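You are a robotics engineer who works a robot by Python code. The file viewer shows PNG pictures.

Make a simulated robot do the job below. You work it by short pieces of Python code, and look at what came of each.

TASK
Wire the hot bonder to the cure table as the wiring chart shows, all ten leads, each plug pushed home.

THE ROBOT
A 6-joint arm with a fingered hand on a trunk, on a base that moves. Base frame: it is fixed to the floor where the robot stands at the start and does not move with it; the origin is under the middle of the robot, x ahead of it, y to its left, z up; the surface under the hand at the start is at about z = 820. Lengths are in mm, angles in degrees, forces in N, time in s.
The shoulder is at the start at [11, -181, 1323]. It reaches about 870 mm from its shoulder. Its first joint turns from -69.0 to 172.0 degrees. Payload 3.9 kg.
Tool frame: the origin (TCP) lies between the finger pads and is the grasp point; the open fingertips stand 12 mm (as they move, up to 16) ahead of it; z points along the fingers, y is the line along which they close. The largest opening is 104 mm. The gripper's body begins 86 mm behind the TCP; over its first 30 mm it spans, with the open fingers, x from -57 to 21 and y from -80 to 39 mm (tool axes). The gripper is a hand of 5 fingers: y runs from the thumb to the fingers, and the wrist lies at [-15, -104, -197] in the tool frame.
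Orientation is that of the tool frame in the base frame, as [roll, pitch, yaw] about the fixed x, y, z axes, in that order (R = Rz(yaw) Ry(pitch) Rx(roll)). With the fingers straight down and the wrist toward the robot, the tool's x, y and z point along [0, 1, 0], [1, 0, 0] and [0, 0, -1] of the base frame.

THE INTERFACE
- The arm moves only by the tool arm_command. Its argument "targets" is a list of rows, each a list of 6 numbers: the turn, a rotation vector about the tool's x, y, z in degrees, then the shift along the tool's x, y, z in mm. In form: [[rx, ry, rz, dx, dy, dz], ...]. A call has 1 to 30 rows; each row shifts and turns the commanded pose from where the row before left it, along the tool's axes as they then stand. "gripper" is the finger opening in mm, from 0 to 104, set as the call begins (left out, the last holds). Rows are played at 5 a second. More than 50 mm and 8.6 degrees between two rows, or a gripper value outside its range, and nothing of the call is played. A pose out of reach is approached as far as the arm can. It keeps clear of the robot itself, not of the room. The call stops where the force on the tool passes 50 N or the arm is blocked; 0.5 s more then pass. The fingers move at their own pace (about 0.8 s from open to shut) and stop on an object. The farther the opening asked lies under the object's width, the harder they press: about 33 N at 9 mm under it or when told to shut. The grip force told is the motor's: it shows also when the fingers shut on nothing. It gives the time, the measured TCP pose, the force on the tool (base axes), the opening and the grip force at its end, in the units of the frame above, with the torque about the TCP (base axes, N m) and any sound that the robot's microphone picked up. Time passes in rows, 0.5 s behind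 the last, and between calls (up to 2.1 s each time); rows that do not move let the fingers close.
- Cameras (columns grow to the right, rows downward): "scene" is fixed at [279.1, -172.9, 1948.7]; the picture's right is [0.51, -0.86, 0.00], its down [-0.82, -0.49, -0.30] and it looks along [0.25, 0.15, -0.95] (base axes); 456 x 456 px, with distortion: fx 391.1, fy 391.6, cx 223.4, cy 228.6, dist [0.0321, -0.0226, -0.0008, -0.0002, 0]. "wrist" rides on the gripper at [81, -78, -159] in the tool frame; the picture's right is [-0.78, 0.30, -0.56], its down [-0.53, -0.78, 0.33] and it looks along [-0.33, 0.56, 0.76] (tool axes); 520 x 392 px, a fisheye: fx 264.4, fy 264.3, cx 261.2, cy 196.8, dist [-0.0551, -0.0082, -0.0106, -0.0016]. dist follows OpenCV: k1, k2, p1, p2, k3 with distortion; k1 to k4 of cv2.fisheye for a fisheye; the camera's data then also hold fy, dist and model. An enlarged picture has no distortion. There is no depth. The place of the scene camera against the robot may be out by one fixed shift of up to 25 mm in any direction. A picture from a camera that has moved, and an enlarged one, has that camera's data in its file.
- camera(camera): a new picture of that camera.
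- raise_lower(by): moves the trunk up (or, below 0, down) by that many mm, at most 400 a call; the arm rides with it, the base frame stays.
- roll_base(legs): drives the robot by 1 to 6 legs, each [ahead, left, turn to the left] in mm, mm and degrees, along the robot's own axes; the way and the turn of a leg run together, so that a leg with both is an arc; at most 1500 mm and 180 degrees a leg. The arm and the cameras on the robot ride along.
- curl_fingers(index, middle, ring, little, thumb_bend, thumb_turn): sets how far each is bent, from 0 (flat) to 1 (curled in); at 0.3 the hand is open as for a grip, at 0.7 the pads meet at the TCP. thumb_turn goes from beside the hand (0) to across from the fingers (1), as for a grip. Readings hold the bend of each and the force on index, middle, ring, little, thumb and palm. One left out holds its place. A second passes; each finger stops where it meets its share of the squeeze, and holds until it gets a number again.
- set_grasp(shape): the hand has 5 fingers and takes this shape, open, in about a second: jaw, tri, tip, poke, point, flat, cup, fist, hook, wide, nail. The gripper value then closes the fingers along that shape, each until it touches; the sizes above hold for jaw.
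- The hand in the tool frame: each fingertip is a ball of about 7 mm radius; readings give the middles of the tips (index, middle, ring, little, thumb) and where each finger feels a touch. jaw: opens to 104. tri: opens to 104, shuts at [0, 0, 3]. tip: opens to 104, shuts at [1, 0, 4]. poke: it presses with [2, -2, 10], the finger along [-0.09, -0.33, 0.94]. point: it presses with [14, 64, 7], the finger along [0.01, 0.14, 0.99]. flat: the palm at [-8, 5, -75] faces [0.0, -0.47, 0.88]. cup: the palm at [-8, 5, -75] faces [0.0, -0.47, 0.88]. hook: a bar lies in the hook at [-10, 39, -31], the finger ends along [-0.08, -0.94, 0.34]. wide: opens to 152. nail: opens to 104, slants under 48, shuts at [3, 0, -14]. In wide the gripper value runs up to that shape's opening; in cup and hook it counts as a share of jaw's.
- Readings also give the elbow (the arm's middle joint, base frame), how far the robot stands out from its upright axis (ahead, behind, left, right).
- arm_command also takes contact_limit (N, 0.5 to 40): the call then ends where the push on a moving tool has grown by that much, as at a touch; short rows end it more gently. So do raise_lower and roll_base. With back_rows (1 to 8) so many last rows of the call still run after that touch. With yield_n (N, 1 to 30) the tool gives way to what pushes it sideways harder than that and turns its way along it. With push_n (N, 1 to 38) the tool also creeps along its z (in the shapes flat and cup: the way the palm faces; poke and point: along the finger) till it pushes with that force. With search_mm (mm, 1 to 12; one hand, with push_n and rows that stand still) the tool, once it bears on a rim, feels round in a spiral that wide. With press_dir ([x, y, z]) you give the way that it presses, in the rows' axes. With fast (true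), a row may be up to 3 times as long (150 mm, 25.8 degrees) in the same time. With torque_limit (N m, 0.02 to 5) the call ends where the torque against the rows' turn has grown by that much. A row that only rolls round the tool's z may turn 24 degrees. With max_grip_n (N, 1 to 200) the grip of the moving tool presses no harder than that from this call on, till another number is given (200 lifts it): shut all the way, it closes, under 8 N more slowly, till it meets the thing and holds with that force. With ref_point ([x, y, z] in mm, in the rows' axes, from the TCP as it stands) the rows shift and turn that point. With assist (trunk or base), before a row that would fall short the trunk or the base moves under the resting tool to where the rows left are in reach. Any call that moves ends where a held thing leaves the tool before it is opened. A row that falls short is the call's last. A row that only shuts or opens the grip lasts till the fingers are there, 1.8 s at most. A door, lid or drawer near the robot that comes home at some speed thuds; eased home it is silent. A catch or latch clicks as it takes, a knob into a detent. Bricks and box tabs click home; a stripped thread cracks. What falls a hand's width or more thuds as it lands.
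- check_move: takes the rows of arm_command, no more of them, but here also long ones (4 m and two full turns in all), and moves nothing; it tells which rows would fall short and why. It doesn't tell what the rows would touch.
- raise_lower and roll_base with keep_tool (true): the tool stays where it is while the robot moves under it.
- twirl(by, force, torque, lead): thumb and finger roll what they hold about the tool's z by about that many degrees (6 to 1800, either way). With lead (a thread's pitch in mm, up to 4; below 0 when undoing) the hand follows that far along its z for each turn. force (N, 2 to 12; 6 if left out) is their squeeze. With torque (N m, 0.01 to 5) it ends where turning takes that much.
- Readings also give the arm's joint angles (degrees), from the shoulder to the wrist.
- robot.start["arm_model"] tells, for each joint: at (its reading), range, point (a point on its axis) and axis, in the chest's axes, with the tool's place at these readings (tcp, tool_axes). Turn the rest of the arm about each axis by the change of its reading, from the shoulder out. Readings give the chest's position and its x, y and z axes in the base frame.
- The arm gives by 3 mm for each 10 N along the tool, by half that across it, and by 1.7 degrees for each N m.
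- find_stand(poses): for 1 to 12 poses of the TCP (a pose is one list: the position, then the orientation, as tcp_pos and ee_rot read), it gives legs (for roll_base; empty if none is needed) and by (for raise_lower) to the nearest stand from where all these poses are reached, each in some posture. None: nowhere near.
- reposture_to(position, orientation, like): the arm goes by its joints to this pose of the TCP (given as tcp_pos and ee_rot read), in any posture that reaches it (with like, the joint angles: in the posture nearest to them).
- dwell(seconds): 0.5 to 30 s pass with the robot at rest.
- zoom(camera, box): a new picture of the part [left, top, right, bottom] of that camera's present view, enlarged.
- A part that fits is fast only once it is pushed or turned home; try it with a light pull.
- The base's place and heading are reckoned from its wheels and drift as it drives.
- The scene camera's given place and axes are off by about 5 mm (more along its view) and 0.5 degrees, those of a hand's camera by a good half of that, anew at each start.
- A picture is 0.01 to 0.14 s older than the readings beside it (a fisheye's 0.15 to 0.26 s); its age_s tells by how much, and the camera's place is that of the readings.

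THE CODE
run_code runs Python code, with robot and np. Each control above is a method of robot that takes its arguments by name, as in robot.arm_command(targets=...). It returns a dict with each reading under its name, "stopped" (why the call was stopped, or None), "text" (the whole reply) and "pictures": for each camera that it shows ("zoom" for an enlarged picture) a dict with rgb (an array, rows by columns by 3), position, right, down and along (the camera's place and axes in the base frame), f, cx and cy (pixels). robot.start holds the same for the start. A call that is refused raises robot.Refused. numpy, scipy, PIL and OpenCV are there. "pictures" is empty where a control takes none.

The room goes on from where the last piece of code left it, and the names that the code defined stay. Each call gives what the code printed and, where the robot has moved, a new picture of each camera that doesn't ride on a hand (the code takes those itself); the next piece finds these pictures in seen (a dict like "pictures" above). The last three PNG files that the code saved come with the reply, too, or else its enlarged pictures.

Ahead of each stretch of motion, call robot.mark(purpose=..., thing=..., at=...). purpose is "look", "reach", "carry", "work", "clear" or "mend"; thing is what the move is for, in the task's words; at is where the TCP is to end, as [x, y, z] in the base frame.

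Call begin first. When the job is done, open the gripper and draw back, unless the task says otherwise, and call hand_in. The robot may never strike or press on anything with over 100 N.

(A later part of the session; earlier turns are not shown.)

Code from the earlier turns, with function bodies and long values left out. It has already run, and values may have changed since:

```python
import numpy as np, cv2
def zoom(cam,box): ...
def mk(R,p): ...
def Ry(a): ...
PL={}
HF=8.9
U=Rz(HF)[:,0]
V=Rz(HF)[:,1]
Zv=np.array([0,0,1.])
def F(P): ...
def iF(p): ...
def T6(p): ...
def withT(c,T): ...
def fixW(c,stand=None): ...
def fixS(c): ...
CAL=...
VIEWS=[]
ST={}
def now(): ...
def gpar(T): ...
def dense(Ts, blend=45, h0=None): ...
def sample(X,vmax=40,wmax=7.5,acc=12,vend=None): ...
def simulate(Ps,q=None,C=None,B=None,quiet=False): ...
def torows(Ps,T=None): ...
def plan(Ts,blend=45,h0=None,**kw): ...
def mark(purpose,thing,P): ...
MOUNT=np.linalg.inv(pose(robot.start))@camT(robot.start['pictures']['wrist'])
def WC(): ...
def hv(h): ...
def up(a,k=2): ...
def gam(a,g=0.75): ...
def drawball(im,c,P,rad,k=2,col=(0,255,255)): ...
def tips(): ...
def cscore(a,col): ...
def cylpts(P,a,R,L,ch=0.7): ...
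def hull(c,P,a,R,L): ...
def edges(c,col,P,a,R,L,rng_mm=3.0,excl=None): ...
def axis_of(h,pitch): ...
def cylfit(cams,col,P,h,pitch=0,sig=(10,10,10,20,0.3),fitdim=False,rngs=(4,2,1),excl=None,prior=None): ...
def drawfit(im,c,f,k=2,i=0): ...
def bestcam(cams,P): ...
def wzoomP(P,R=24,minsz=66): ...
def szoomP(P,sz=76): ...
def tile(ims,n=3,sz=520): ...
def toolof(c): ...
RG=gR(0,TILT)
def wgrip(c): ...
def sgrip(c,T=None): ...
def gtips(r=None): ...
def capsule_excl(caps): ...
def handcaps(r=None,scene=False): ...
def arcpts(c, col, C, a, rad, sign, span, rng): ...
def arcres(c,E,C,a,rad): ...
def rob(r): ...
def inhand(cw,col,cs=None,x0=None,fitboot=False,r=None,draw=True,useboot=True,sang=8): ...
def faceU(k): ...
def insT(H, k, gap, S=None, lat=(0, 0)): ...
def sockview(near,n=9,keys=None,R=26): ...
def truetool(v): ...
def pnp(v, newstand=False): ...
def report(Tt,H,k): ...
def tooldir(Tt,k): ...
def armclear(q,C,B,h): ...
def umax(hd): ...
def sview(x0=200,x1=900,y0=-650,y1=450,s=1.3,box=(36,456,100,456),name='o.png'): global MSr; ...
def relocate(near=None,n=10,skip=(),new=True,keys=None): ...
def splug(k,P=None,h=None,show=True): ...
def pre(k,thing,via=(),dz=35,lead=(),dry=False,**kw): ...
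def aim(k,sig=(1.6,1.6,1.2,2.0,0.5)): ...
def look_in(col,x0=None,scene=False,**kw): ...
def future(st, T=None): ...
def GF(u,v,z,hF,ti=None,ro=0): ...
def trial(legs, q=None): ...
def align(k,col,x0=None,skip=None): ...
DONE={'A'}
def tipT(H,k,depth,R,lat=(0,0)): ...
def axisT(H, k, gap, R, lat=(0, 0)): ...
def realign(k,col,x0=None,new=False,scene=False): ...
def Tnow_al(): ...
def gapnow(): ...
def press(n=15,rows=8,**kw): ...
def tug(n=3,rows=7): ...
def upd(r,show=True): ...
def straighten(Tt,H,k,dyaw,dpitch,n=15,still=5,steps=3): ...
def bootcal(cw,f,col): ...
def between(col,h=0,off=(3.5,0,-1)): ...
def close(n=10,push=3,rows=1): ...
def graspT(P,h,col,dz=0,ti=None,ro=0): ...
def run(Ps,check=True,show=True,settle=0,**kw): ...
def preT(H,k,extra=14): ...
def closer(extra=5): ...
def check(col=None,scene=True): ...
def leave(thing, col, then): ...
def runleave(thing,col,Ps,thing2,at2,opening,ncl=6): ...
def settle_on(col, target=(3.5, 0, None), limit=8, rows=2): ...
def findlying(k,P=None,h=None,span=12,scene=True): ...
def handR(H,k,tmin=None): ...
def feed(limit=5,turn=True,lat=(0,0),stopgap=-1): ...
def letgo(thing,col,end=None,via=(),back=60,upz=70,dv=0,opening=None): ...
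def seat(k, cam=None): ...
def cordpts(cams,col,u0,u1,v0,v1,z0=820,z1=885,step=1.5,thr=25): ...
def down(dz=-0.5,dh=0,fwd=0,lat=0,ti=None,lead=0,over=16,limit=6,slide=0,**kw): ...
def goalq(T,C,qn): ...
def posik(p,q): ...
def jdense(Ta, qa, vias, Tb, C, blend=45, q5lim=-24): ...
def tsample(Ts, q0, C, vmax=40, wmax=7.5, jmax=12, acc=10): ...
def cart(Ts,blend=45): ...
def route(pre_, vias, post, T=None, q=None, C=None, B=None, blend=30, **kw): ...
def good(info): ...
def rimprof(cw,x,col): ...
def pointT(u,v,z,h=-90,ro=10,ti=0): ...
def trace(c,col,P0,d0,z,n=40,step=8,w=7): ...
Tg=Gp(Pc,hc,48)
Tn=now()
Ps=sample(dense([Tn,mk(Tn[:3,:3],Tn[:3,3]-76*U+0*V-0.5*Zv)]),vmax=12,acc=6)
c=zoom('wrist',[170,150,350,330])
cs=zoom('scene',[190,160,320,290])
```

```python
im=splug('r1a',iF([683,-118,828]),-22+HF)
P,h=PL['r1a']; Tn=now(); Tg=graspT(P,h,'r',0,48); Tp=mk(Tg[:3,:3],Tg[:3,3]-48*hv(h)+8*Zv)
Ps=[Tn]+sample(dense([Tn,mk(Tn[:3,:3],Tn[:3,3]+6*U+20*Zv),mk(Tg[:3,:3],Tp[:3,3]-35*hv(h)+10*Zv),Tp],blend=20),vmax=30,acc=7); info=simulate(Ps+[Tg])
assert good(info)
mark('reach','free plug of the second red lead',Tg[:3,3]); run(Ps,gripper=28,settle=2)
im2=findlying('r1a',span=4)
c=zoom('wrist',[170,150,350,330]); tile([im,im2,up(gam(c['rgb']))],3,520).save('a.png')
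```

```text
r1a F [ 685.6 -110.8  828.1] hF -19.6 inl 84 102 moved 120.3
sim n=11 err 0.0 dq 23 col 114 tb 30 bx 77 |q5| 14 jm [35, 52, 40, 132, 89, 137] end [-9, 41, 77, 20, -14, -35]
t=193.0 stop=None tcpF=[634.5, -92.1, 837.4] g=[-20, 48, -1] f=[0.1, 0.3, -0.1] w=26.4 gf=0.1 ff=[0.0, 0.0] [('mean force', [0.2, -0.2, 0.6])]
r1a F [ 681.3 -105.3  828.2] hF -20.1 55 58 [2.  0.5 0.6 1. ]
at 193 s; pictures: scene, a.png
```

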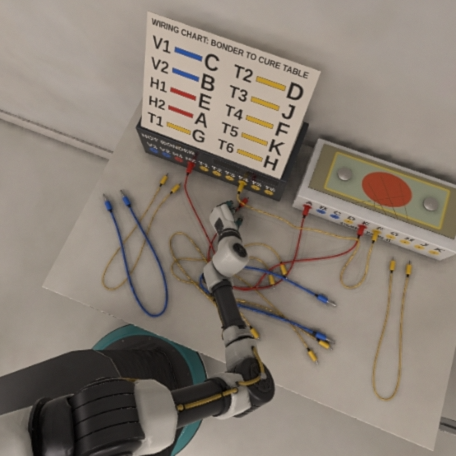

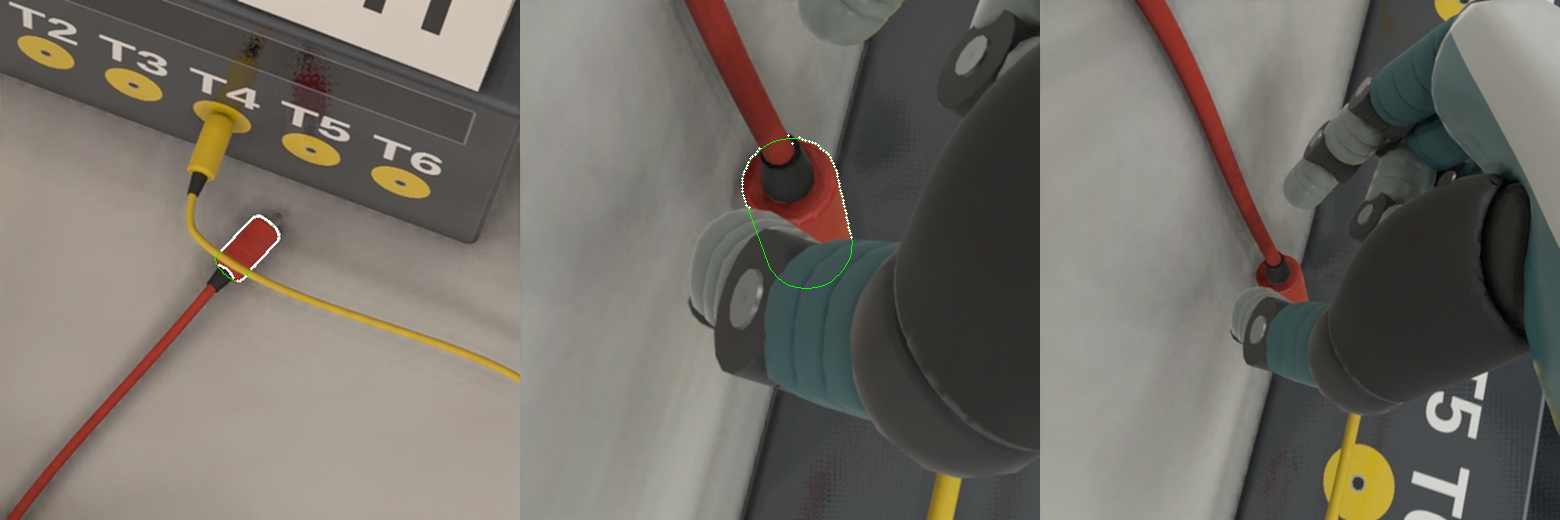

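```python
k,f,Tt,c=ST['aim']; cS=fixS(szoomP(f['P'])); cw=fixW(c)
Tt2=relocate(skip=DONE,new=False)
f2=cylfit([cS],'r',PL['r1a'][0],PL['r1a'][1],sig=(3,3,0.1,5,0.3),rngs=(3,2,1)); print(F(f2['P']),f2['h']-HF,f2['n'],f2['ne'])
im=up(gam(cS['rgb']),1); drawfit(im,cS,f2,1); im.resize((1040,1040)).save('a.png')
if Tt2 is not None:
    cw2=withT(c,Tt2@MOUNT@T6(CAL['X']))
    Gm=Tt2@mk(RG.T,np.zeros(3)); ex=capsule_excl([((Gm@np.r_[A,1])[:3],(Gm@np.r_[B,1])[:3],R) for A,B,R in handcaps()])
    f3=cylfit([cw2],'r',f['P'],f['h'],sig=(6,6,0.3,5,0.5),rngs=(2,1,1),excl=ex); print(F(f3['P']),f3['h']-HF,f3['n'],f3['ne'],F(Tt2[:3,3]),F(Tt[:3,3]))
```

```text
pnp e [0.26, -0.87, 1.43, -0.01, -0.04, -0.1] drift change [0.1, 0.16, 0.02] worst 0.3 n 5
T6:(-1.6,0.1) r13.7 n76; T1:(-0.8,0.6) r13.6 n56; H1:(-0.4,0.7) r13.7 n68; V2:(-0.2,0.8) r13.7 n90; V1:(0.0,0.9) r13.7 n90; 
pnp e [0.18, -0.7, 1.26, -0.02, -0.04, -0.09] drift change [0.09, 0.13, 0.01] worst 0.3 n 5
[ 681.9 -103.9  828.1] -20.55863994527168 87 107
[ 681.5 -103.9  828.2] -20.211686830442133 54 57 [635.1 -91.2 838.3] [633.8 -92.8 838.7]
at 193 s; pictures: a.png
```

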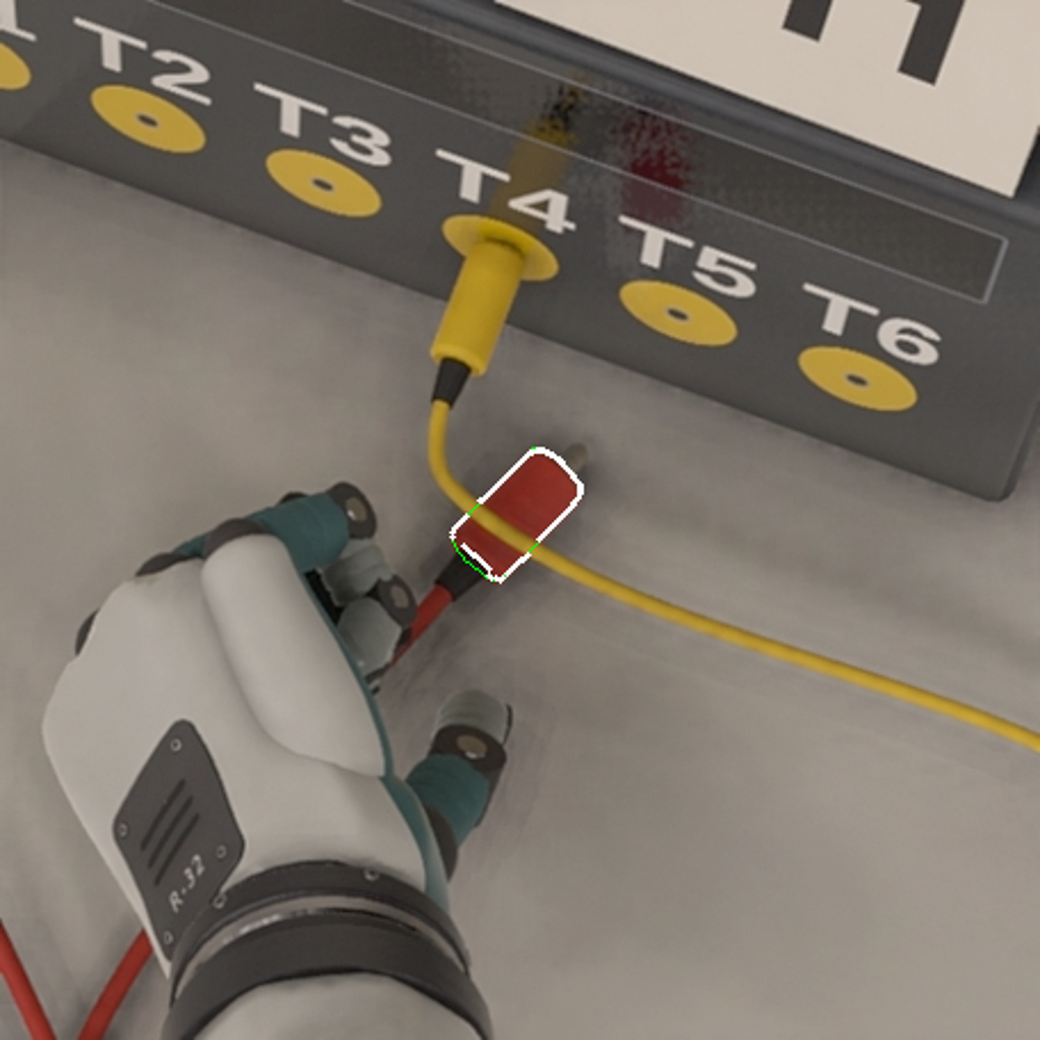

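```python
PL['r1a']=(f3['P'],f3['h']); ST['aim']=('r1a',f3,Tt2,c)
im=down(ti=50,slide=-22,over=6,fwd=-0.5)
c=zoom('wrist',[170,150,350,330]); tile([im,up(gam(c['rgb']))],2,750).save('a.png')
```

```text
t=195.3 stop=None tcpF=[674.8, -101.5, 829.3] g=[-20, 50, 0] f=[0.2, 0.1, 3.2] w=26.0 gf=0.1 ff=[1.4, 1.2] 
plug from between the tips [3.9, 0.6, -0.7] h -0.8 inl 96 96 tips [[-3.6, 20.9, 0.0], [-4.2, -22.1, 1.4]] [[2.4, 23.3, 13.1], None, None, None, [2.9, -25.9, 11.3]]
ok True
at 195 s; pictures: scene, a.png
```

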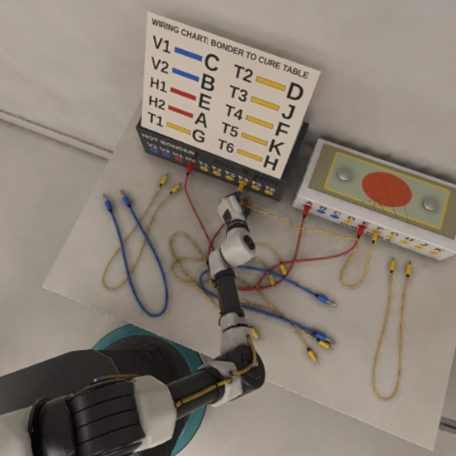

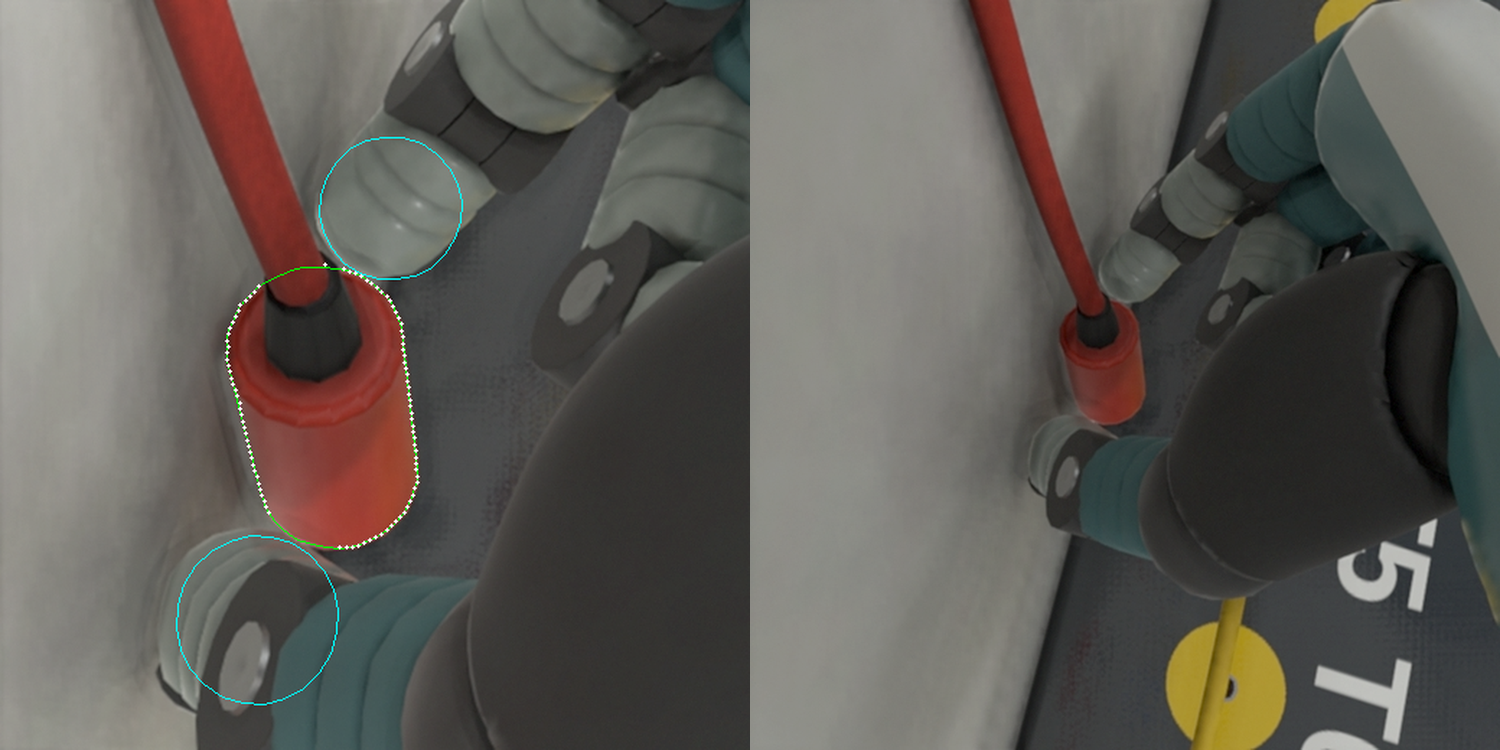

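```python
close(14,0,2)
H=look_in('r'); H['im'][0].save('a.png')
ST['roll']=0; print(ST['yb'])
Tn=now(); Tp=preT(H,'H1',12); print(F(Tp[:3,3]),gpar(Tp)-[HF,0,0])
W_=[mk(Tn[:3,:3],Tn[:3,3]-10*hv(h)+6*Zv),mk(Tn[:3,:3],Tn[:3,3]-58*hv(h)+14*Zv),GF(622,-10,885,-12,47),GF(645,100,892,-4,46),mk(Tp[:3,:3],Tp[:3,3]-6*U+8*Zv),Tp]
Ps,info=plan(W_,blend=30,vmax=30,acc=6); print(np.array([F(P[:3,3]) for P in Ps]).round())
```

```text
t=196.3 stop=None tcpF=[675.6, -100.7, 830.3] g=[-20, 50, 1] f=[1.4, 0.9, 2.9] w=4.3 gf=13.4 ff=[7.1, 3.1] [('mean force', [0.3, 0.7, 3.0])]
in hand: P [6.49, -0.32, -3.31] h 0.2+-0.5 pitch -3.6+-0.2 front [20.41, -0.26, -4.19] grip 17.3 mid [3.2, -1.5, -3.0] inl 80/111 (w69 s0 b21 c21) off [0.0, 0.0, 0.0]
1.0
[681.8 128.7 868.2] [ 1.  50.6  0. ]
sim n=15 err 0.0 dq 12 col 81 tb 38 bx 72 |q5| 12 jm [47, 45, 45, 131, 75, 94] end [13, 22, 79, 33, -34, -78]
[[671. -99. 833.]
 [660. -95. 837.]
 [644. -89. 840.]
 [625. -77. 847.]
 [621. -52. 861.]
 [622. -26. 876.]
 [625.   2. 885.]
 [631.  31. 888.]
 [637.  60. 889.]
 [643.  86. 891.]
 [653. 105. 888.]
 [664. 118. 882.]
 [673. 126. 877.]
 [679. 129. 872.]
 [682. 129. 868.]]
at 196 s; pictures: scene, a.png
```

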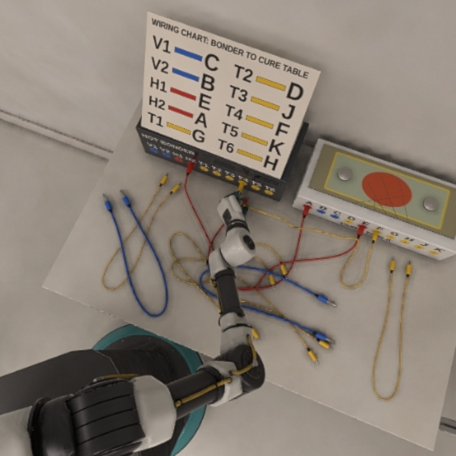

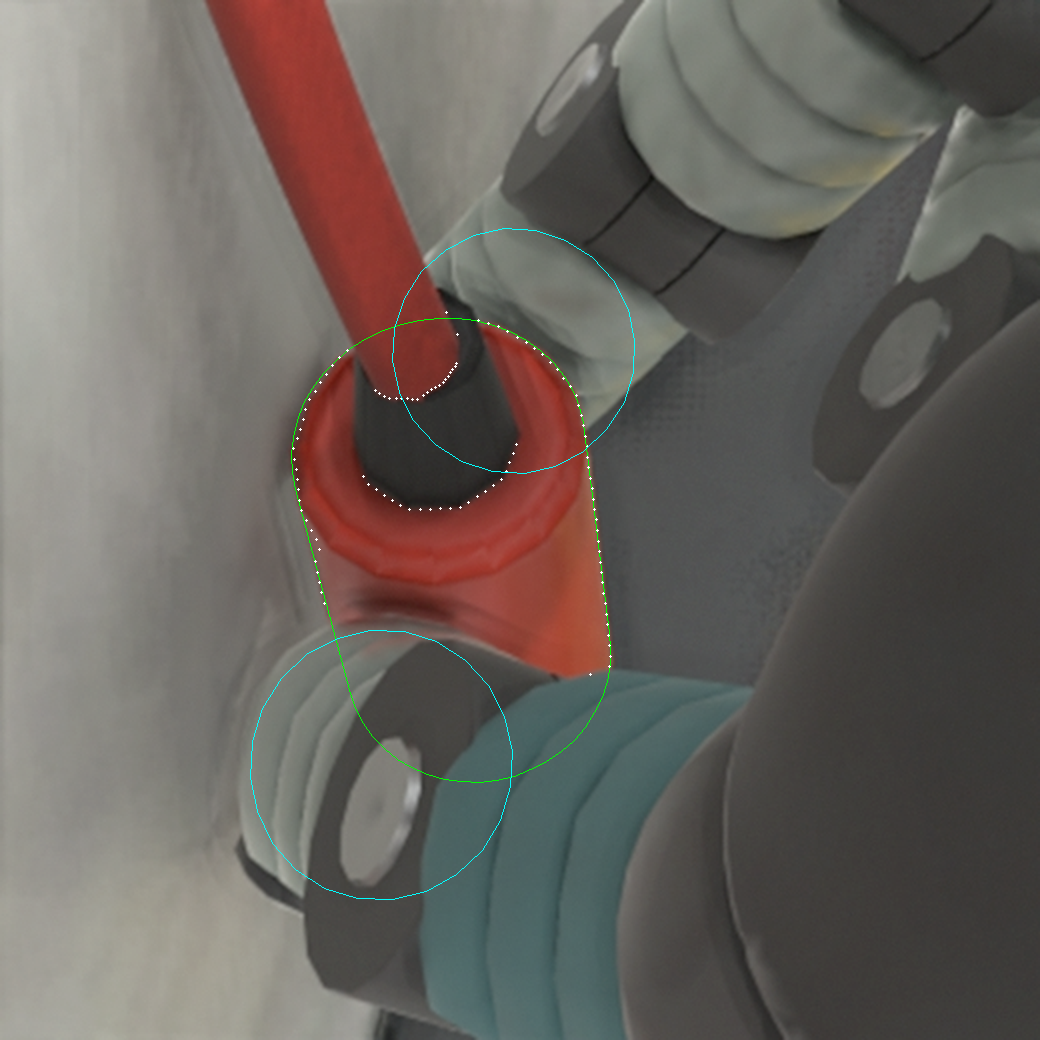

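```python
mark('carry','red plug to socket H1',Tp[:3,3]); assert good(info)
run(Ps,settle=2)
H=realign('H1','r',x0=H['x'][:5])
sview(); H['im'][0].save('a.png')
```

```text
t=200.6 stop=None tcpF=[678.1, 128.2, 863.4] g=[1, 50, -1] f=[0.6, -0.6, 0.0] w=5.5 gf=6.3 ff=[7.5, 7.7] [('mean force', [0.0, -0.3, -0.4])]
pnp e [-0.07, -0.22, 0.67, 0.02, -0.01, -0.01] drift change [0.03, 0.06, 0.01] worst 0.6 n 2
in hand: P [5.65, -1.64, -3.35] h 1.9+-0.5 pitch 2.7+-0.3 front [19.57, -1.17, -2.69] grip 17.3 mid [2.3, -2.2, -3.3] inl 88/104 (w62 s0 b21 c21) off [-0.0, 0.0, 0.0]
H1 shoulder [-26.12, -1.58, -3.02] tip [-16.18, -1.12, -2.01] yaw 2.7 pitch 5.8
at 201 s; pictures: scene, o.png, a.png
```

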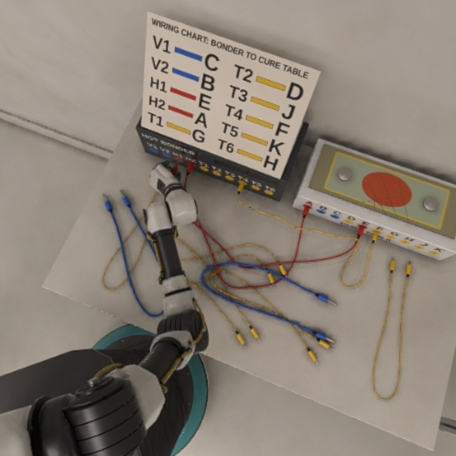

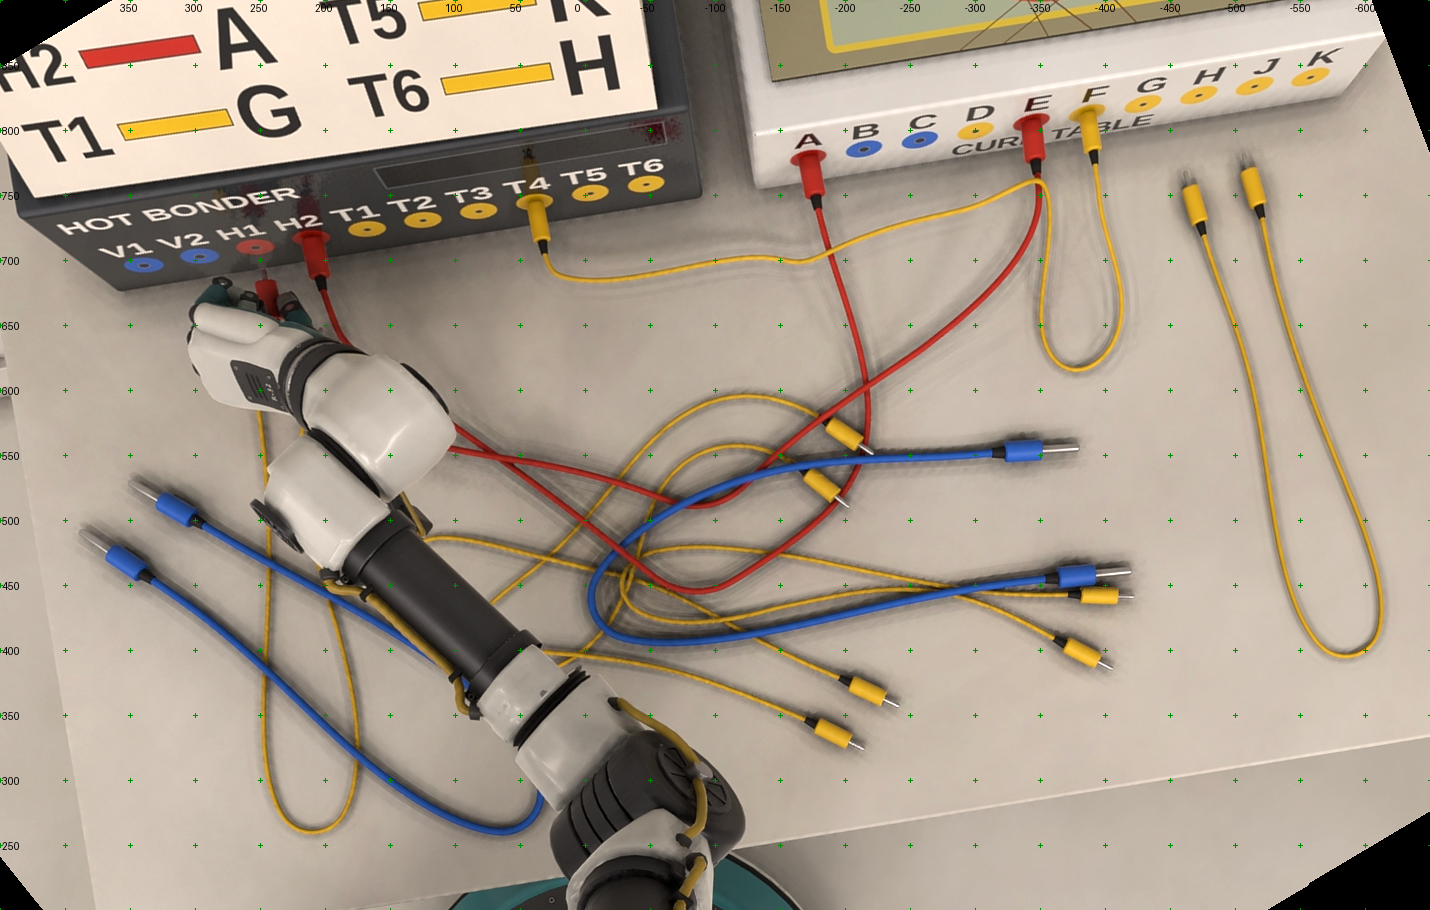

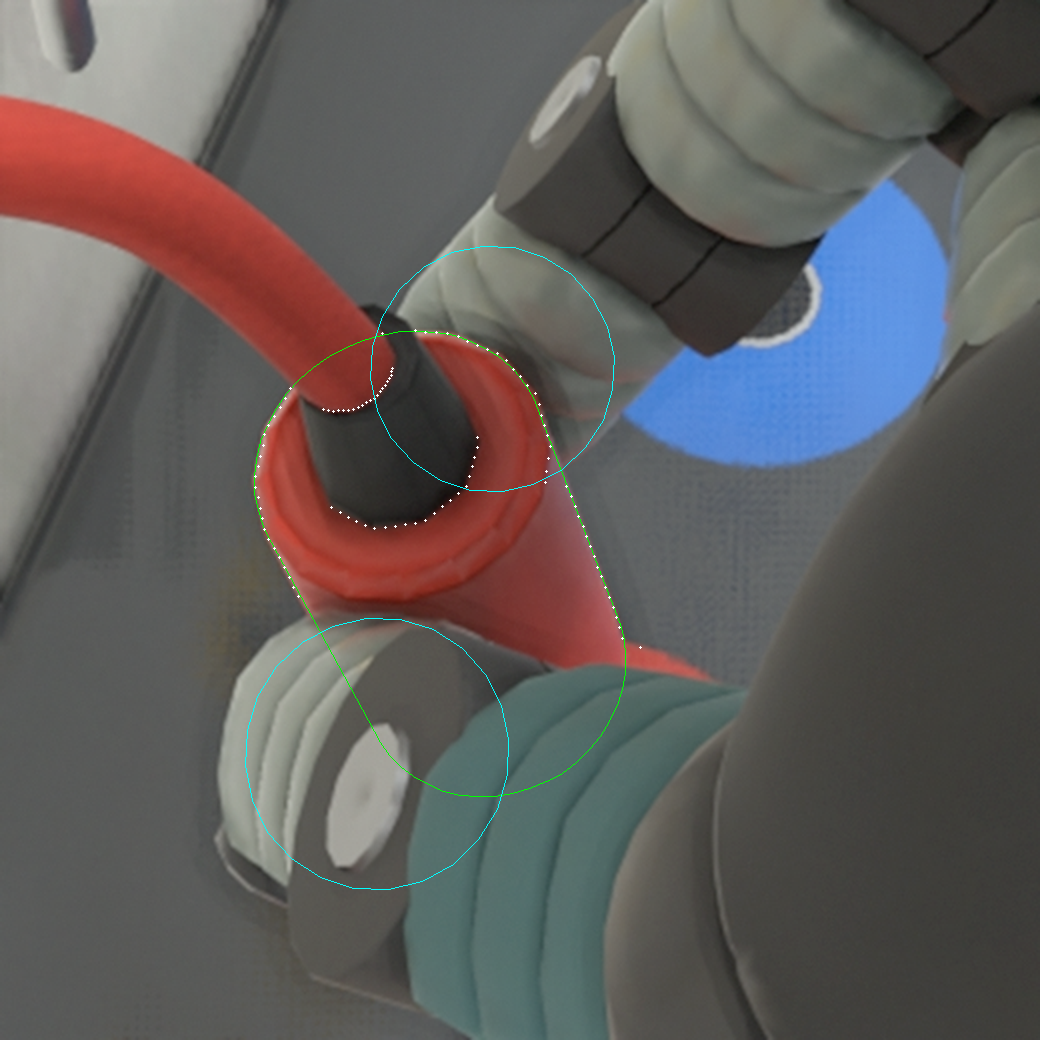

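```python
k,H,Tt,r0=ST['al']
mark('work','red plug into socket H1',axisT(H,k,0,handR(H,k))[:3,3])
closer(4)
H=realign('H1','r',x0=H['x'][:5]); print(list(VIEWS[-1]['ob']))
c=robot.camera(camera='wrist')['pictures']['wrist']; tile([H['im'][0],up(gam(c['rgb']),2)],2,750).save('a.png')
```

```text
t=202.0 stop=None tcpF=[690.7, 130.2, 870.4] g=[-1, 44, 0] f=[-0.4, -0.5, 0.1] w=6.6 gf=6.2 ff=[7.6, 7.9] [('mean force', [0.3, -0.2, -0.2])]
pnp e [-0.5, -0.88, 0.96, 0.04, 0.0, 0.05] drift change [-0.0, 0.12, 0.01] worst 0.4 n 2
in hand: P [5.68, -1.59, -2.97] h 2.6+-0.5 pitch 4.1+-0.4 front [19.58, -0.97, -1.98] grip 17.2 mid [2.5, -2.2, -3.2] inl 83/99 (w57 s0 b21 c21) off [0.0, 0.0, -0.0]
H1 shoulder [-13.1, 0.79, 1.39] tip [-3.11, 1.06, 1.66] yaw 1.6 pitch 1.5
['T1', 'V1']
at 202 s; pictures: scene, a.png
```

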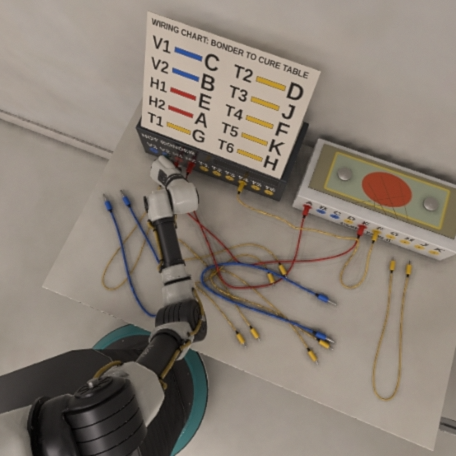

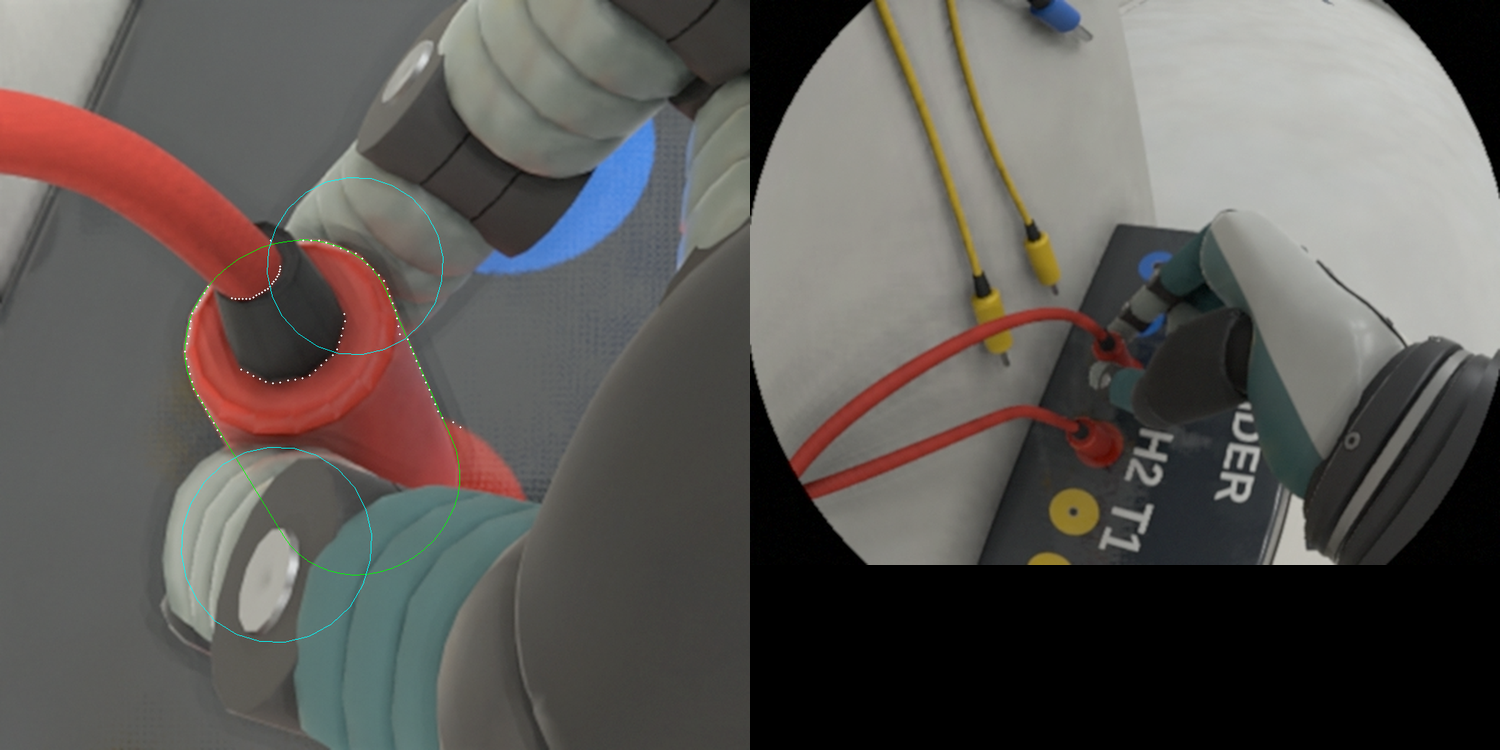

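```python
g=feed(limit=5)
if g<7:
    r=press(16,8,max_grip_n=28)
```

```text
t=203.7 stop=stopped in row 6: the force on the tool changed by as much as was asked; th tcpF=[699.6, 129.5, 869.1] g=[-1, 43, 0] f=[-2.6, -0.6, -0.2] w=5.4 gf=11.0 ff=[12.2, 12.0] 
gap by the hand 4.4  pinch off axis -0.7 -0.4
t=205.7 stop=None tcpF=[706.2, 129.9, 869.6] g=[-1, 43, 0] f=[-11.6, 1.0, 0.5] w=3.8 gf=28.1 ff=[30.3, 30.3] [('mean force', [-9.4, 0.9, -0.1]), ('heard', 'snap')]
gap by the hand -2.3  pinch off axis -0.3 0.1
at 206 s; pictures: scene
```

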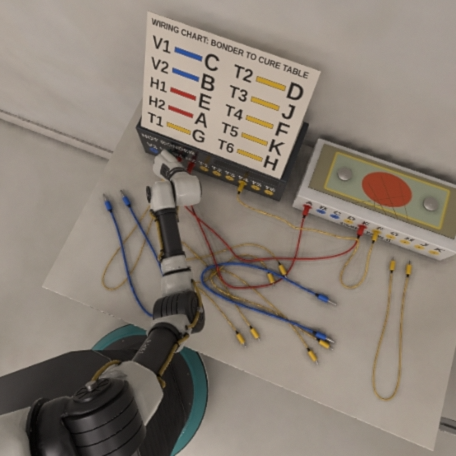

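```python
r=tug(3,6); 
print(F(PL['y1b'][0]),PL['y1b'][1]-HF,F(PL['y1a'][0]),PL['y1a'][1]-HF)
P,h=PL['y1b']; T=now(); Tg=graspT(P,h,'y',0,52); Tp=graspT(P-42*hv(h),h,'y',10,48)
Ps=[T,T]+sample(dense([T,mk(T[:3,:3],T[:3,3]-12*U+22*Zv),GF(660,134,903,-6,45),mk(Tp[:3,:3],Tp[:3,3]+40*Zv-5*U),Tp],blend=25),vmax=32,acc=8); info=simulate(Ps+[Tg]); print(np.array([F(P_[:3,3]) for P_ in Ps]).round())
```

```text
t=207.1 stop=None tcpF=[703.1, 129.5, 869.1] g=[-1, 43, 0] f=[4.3, -1.0, -3.1] w=3.3 gf=28.0 ff=[26.7, 27.7] [('mean force', [1.0, 0.2, -1.2])]
gap by the hand 0.8  pinch off axis -0.7 -0.4
[644.7 110.3 826.6] -21.886056255824027 [657.8 155.7 826.6] -5.362488248484872
sim n=12 err 0.0 dq 15 col 9 tb 32 bx 40 |q5| 26 jm [70, 30, 52, 128, 70, 97] end [8, 10, 73, -25, -26, -24]
[[703. 130. 869.]
 [703. 130. 869.]
 [699. 130. 876.]
 [691. 130. 888.]
 [671. 132. 899.]
 [642. 132. 896.]
 [615. 130. 887.]
 [598. 128. 874.]
 [598. 128. 857.]
 [599. 128. 845.]
 [600. 128. 840.]]
at 207 s; pictures: scene
```

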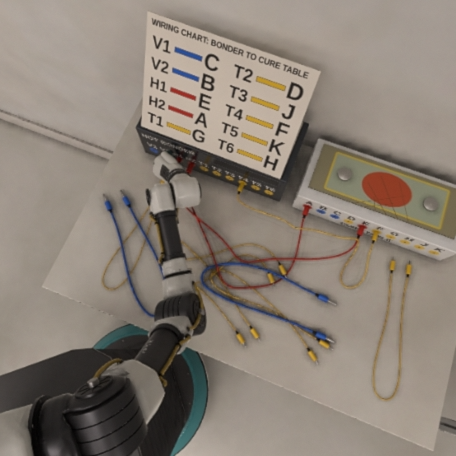

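```python
DONE.add('H1')
Th=graspT(P-42*hv(h),h,'y',42,46)
Ps=[T,T]+sample(dense([T,mk(T[:3,:3],T[:3,3]-12*U+22*Zv),GF(660,134,903,-6,45),GF(615,130,893,-17,46),Th],blend=25),vmax=32,acc=8); info=simulate(Ps)
mark('clear','red plug in socket H1',Th[:3,3]); run(Ps,gripper=23,settle=2)
im=findlying('y1b',span=4); c=robot.camera(camera='wrist')['pictures']['wrist']; cs=zoom('scene',[130,120,230,220])
tile([im,up(gam(c['rgb']),2),up(gam(cs['rgb']))],3,620).save('a.png')
```

```text
sim n=10 err 0.0 dq 13 col 14 tb 102 bx 40 |q5| 41 jm [71, 31, 51, 128, 70, 97] end [5, 8, 91, -14, -42, -34]
t=211.1 stop=None tcpF=[599.3, 128.6, 872.2] g=[-22, 46, 0] f=[0.1, -0.7, -0.1] w=24.1 gf=0.0 ff=[0.0, 0.0] [('mean force', [-0.1, -0.1, -0.1])]
y1b F [646.3 110.1 826.9] hF -20.1 107 107 [1.6 0.2 0.7 0.3]
at 211 s; pictures: scene, a.png
```

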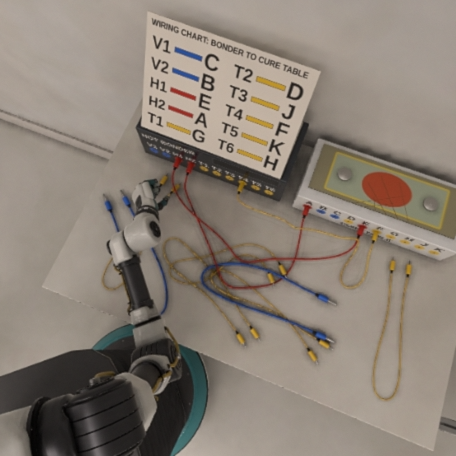

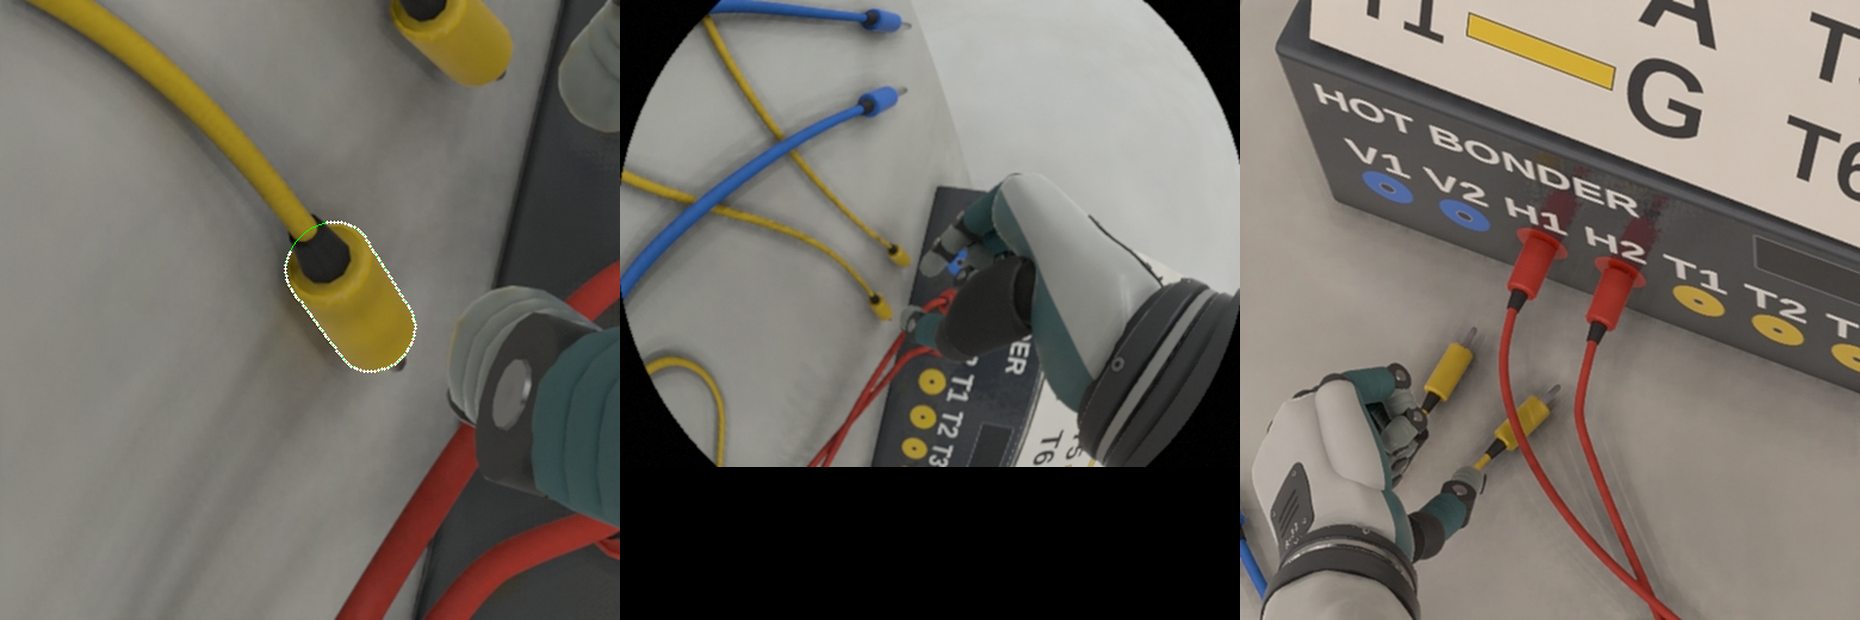

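```python
im=aim('y1b'); k,f,Tt,c=ST['aim']
mark('reach','plug of the third lead (yellow)',graspT(f['P'],f['h'],'y')[:3,3])
im=down(ti=52,slide=-34,over=12)
c=zoom('wrist',[170,150,350,330]); tile([im,up(gam(c['rgb']))],2,750).save('a.png')
```

```text
aim y1b dP [0.8, -0.2, 0.7] dh 1.8 pitch -0.2 inl 107 108
t=214.5 stop=None tcpF=[636.4, 111.6, 832.2] g=[-20, 52, 0] f=[-0.7, 0.1, -0.4] w=24.1 gf=0.0 ff=[0.0, 0.0] 
plug from between the tips [4.4, -0.0, -3.3] h 0.8 inl 72 73 tips [[-4.1, 19.2, 3.0], [-4.8, -19.1, 3.6]] None
ok False
at 215 s; pictures: scene, a.png
```

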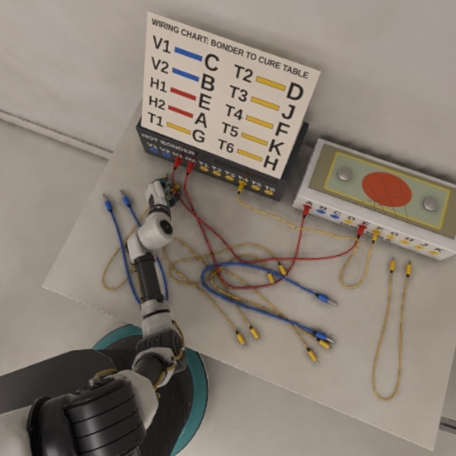

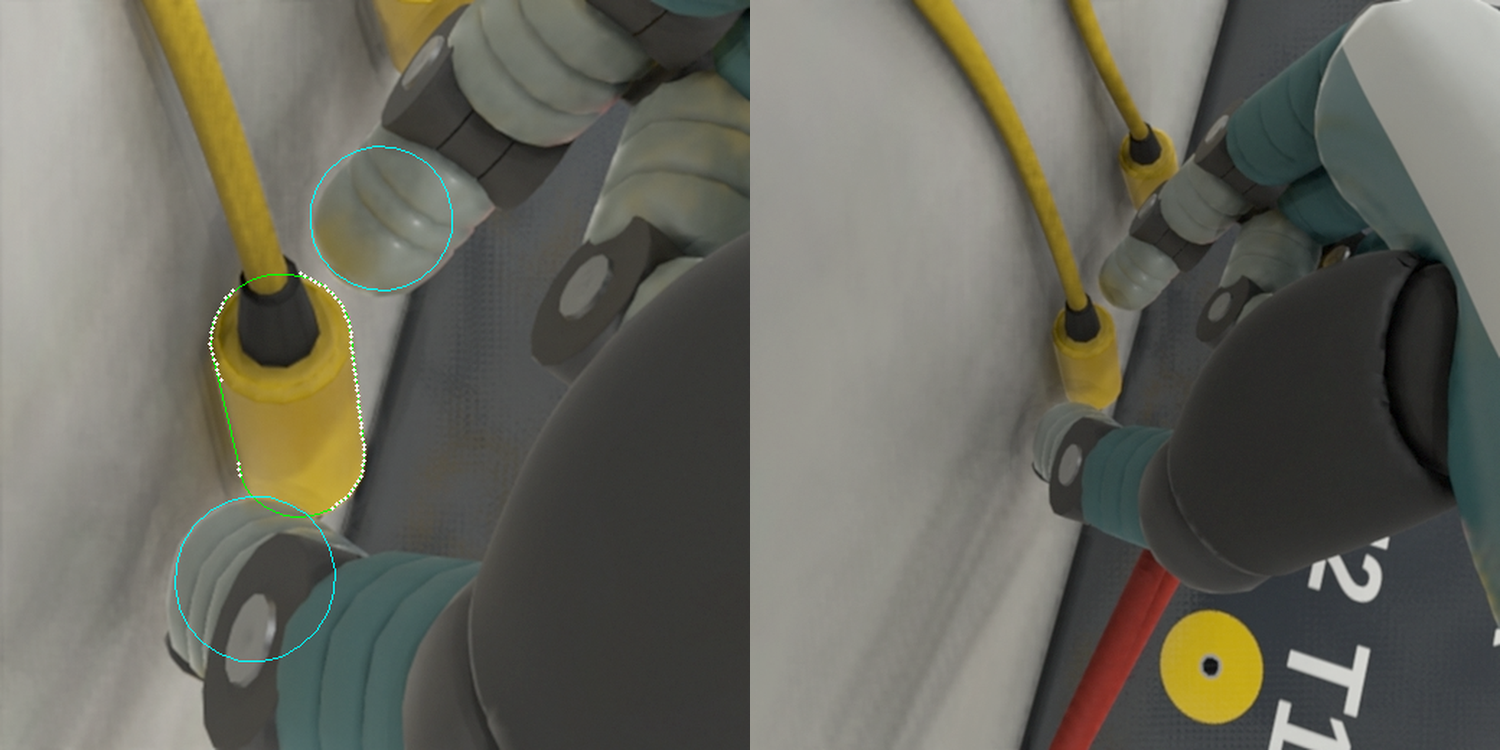

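```python
Tn=now(); Ps=[mk(Tn[:3,:3],Tn[:3,3]-z*Zv+0.5*hv(f['h'])) for z in (2,3.2)]
upd(robot.arm_command(targets=torows(Ps),contact_limit=5))
im=between('y',0,[4,0,-1.2]); g=ST['down']; gt=gtips(); d=Ry(5)@(g['P']-(gt[0]+gt[4])/2)
if d[2]>-2.3:
    close(10,3,3); H=look_in('y'); tile([im,H['im'][0]],2,750).save('a.png')
```

```text
t=215.5 stop=None tcpF=[636.6, 111.9, 830.0] g=[-20, 52, 0] f=[-0.3, 1.1, 4.7] w=24.2 gf=0.0 ff=[3.2, 1.3] 
plug from between the tips [4.3, 1.0, -0.8] h 0.6 inl 78 80 tips [[-4.0, 18.5, 0.4], [-4.5, -20.5, 1.3]] [[2.4, 20.5, 11.8], None, None, None, [2.7, -23.2, 12.2]]
t=216.6 stop=None tcpF=[636.9, 112.8, 830.1] g=[-20, 52, 0] f=[0.2, 1.6, 3.1] w=8.2 gf=9.6 ff=[8.4, 4.9] [('mean force', [0.2, 1.4, 3.6])]
in hand: P [8.01, -0.59, -4.9] h 1.8+-0.4 pitch -4.9+-0.3 front [21.95, -0.16, -6.11] grip 20.3 mid [1.9, -0.5, -2.4] inl 92/96 (w54 s0 b21 c21) off [0.0, -0.0, 0.0]
at 217 s; pictures: scene, a.png
```

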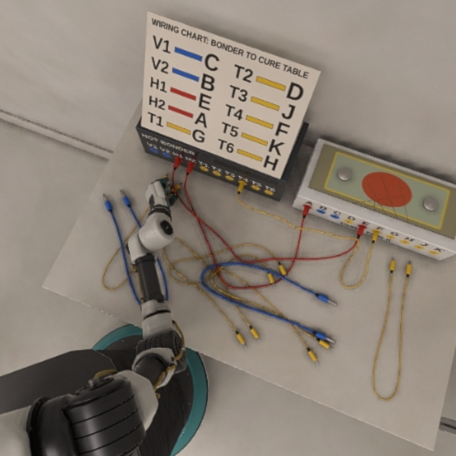

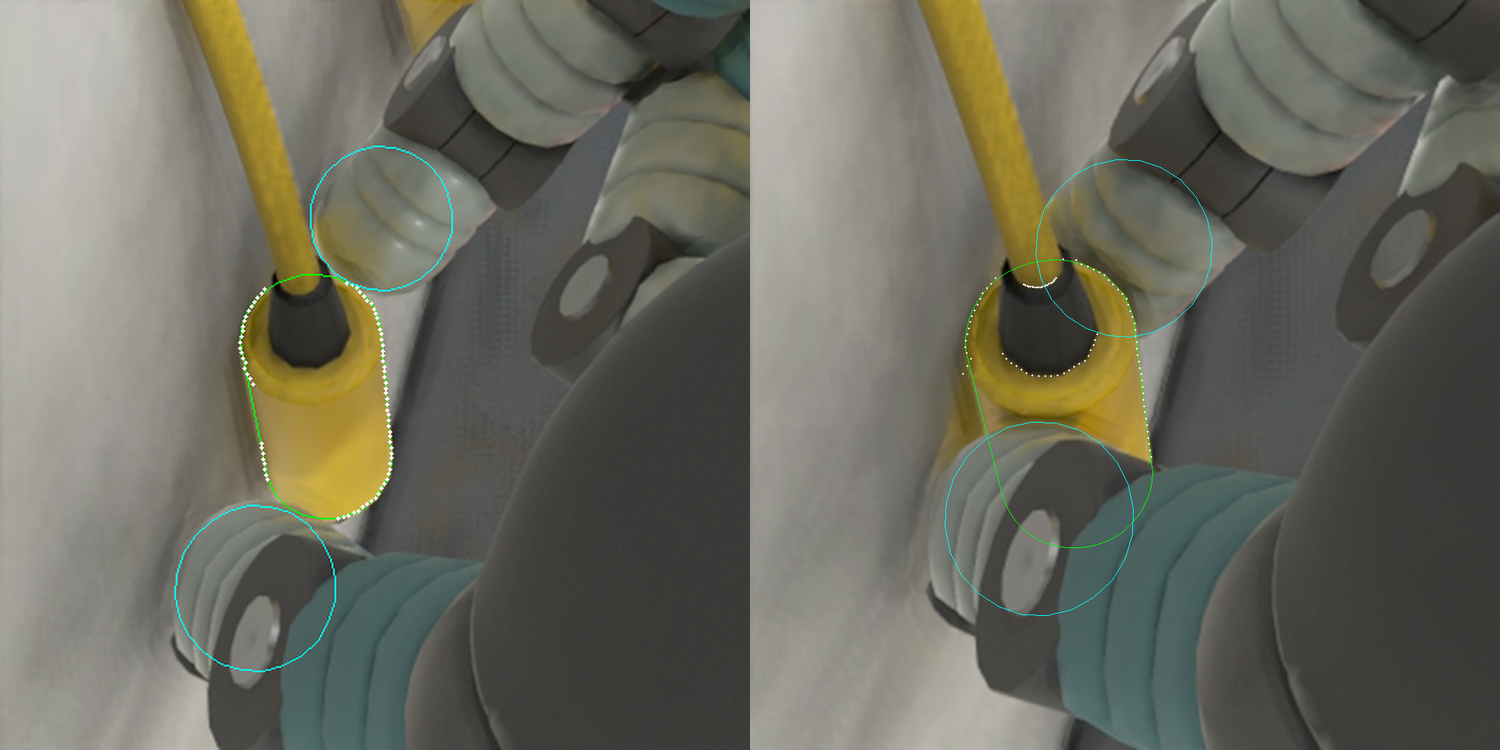

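```python
ST['roll']=-8; hh=f['h']; Tn=now(); Tp=preT(H,'D',12); print(F(Tp[:3,3]),gpar(Tp)-[HF,0,0])
stM=(-27,-90,40)
W1=[mk(Tn[:3,:3],Tn[:3,3]-8*hv(hh)+5*Zv),mk(Tn[:3,:3],Tn[:3,3]-52*hv(hh)+13*Zv),GF(582,115,880,-12,48),GF(590,40,893,-2,45,-3),GF(620,-110,895,4,44,-8)]
W2=[GF(660,-360,902,2,46,-8),mk(Tp[:3,:3],Tp[:3,3]+25*Zv),Tp]
trial([('arm',W1),('base',stM),('arm',W2)])
Ps,info=plan(W1,blend=30,vmax=30,acc=5); print(robot.check_move(targets=torows(Ps))['text'][:300]); print(np.array([F(P_[:3,3]) for P_ in Ps]).round())
```

```text
[ 680.6 -412.3  869. ] [-0.5 52.2 -8. ]
sim n=11 err 0.0 dq 18 col 11 tb 37 bx 124 |q5| 2 jm [25, 30, 38, 128, 73, 123] end [-41, 73, 96, 28, -2, -23]
  base: tcp [ 619. -267.  895.] [ 2. 44. -8.]
sim n=8 err 1.0 dq 17 col 187 tb 71 bx 82 |q5| 1 jm [22, 72, 45, 136, 79, 149] end [-18, 58, 47, -23, 36, 3]
sim n=17 err 0.0 dq 15 col 7 tb 37 bx 124 |q5| 2 jm [25, 30, 38, 128, 74, 123] end [-41, 73, 96, 28, -2, -23]
every row is in reach
fingertips at the last pose, as now bent (base frame): [[636.0, -21.0, 889.0], [608.0, -35.0, 935.0], [614.0, -34.0, 953.0], [618.0, -33.0, 965.0], [640.0, -43.0, 893.0]]
[[ 633.  114.  833.]
 [ 625.  117.  836.]
 [ 612.  122.  839.]
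 [ 594.  127.  844.]
 [ 585.  122.  864.]
 [ 584.  100.  882.]
 [ 587.   72.  887.]
 [ 590.   44.  892.]
 [ 595.   16.  893.]
 [ 600.  -12.  894.]
 [ 605.  -36.  894.]
 [ 609.  -57.  894.]
 [ 613.  -75.  895.]
 [ 616.  -89.  895.]
 [ 618.  -99.  895.]
 [ 619. -106.  895.]
 [ 620. -110.  895.]]
at 217 s; pictures: scene
```

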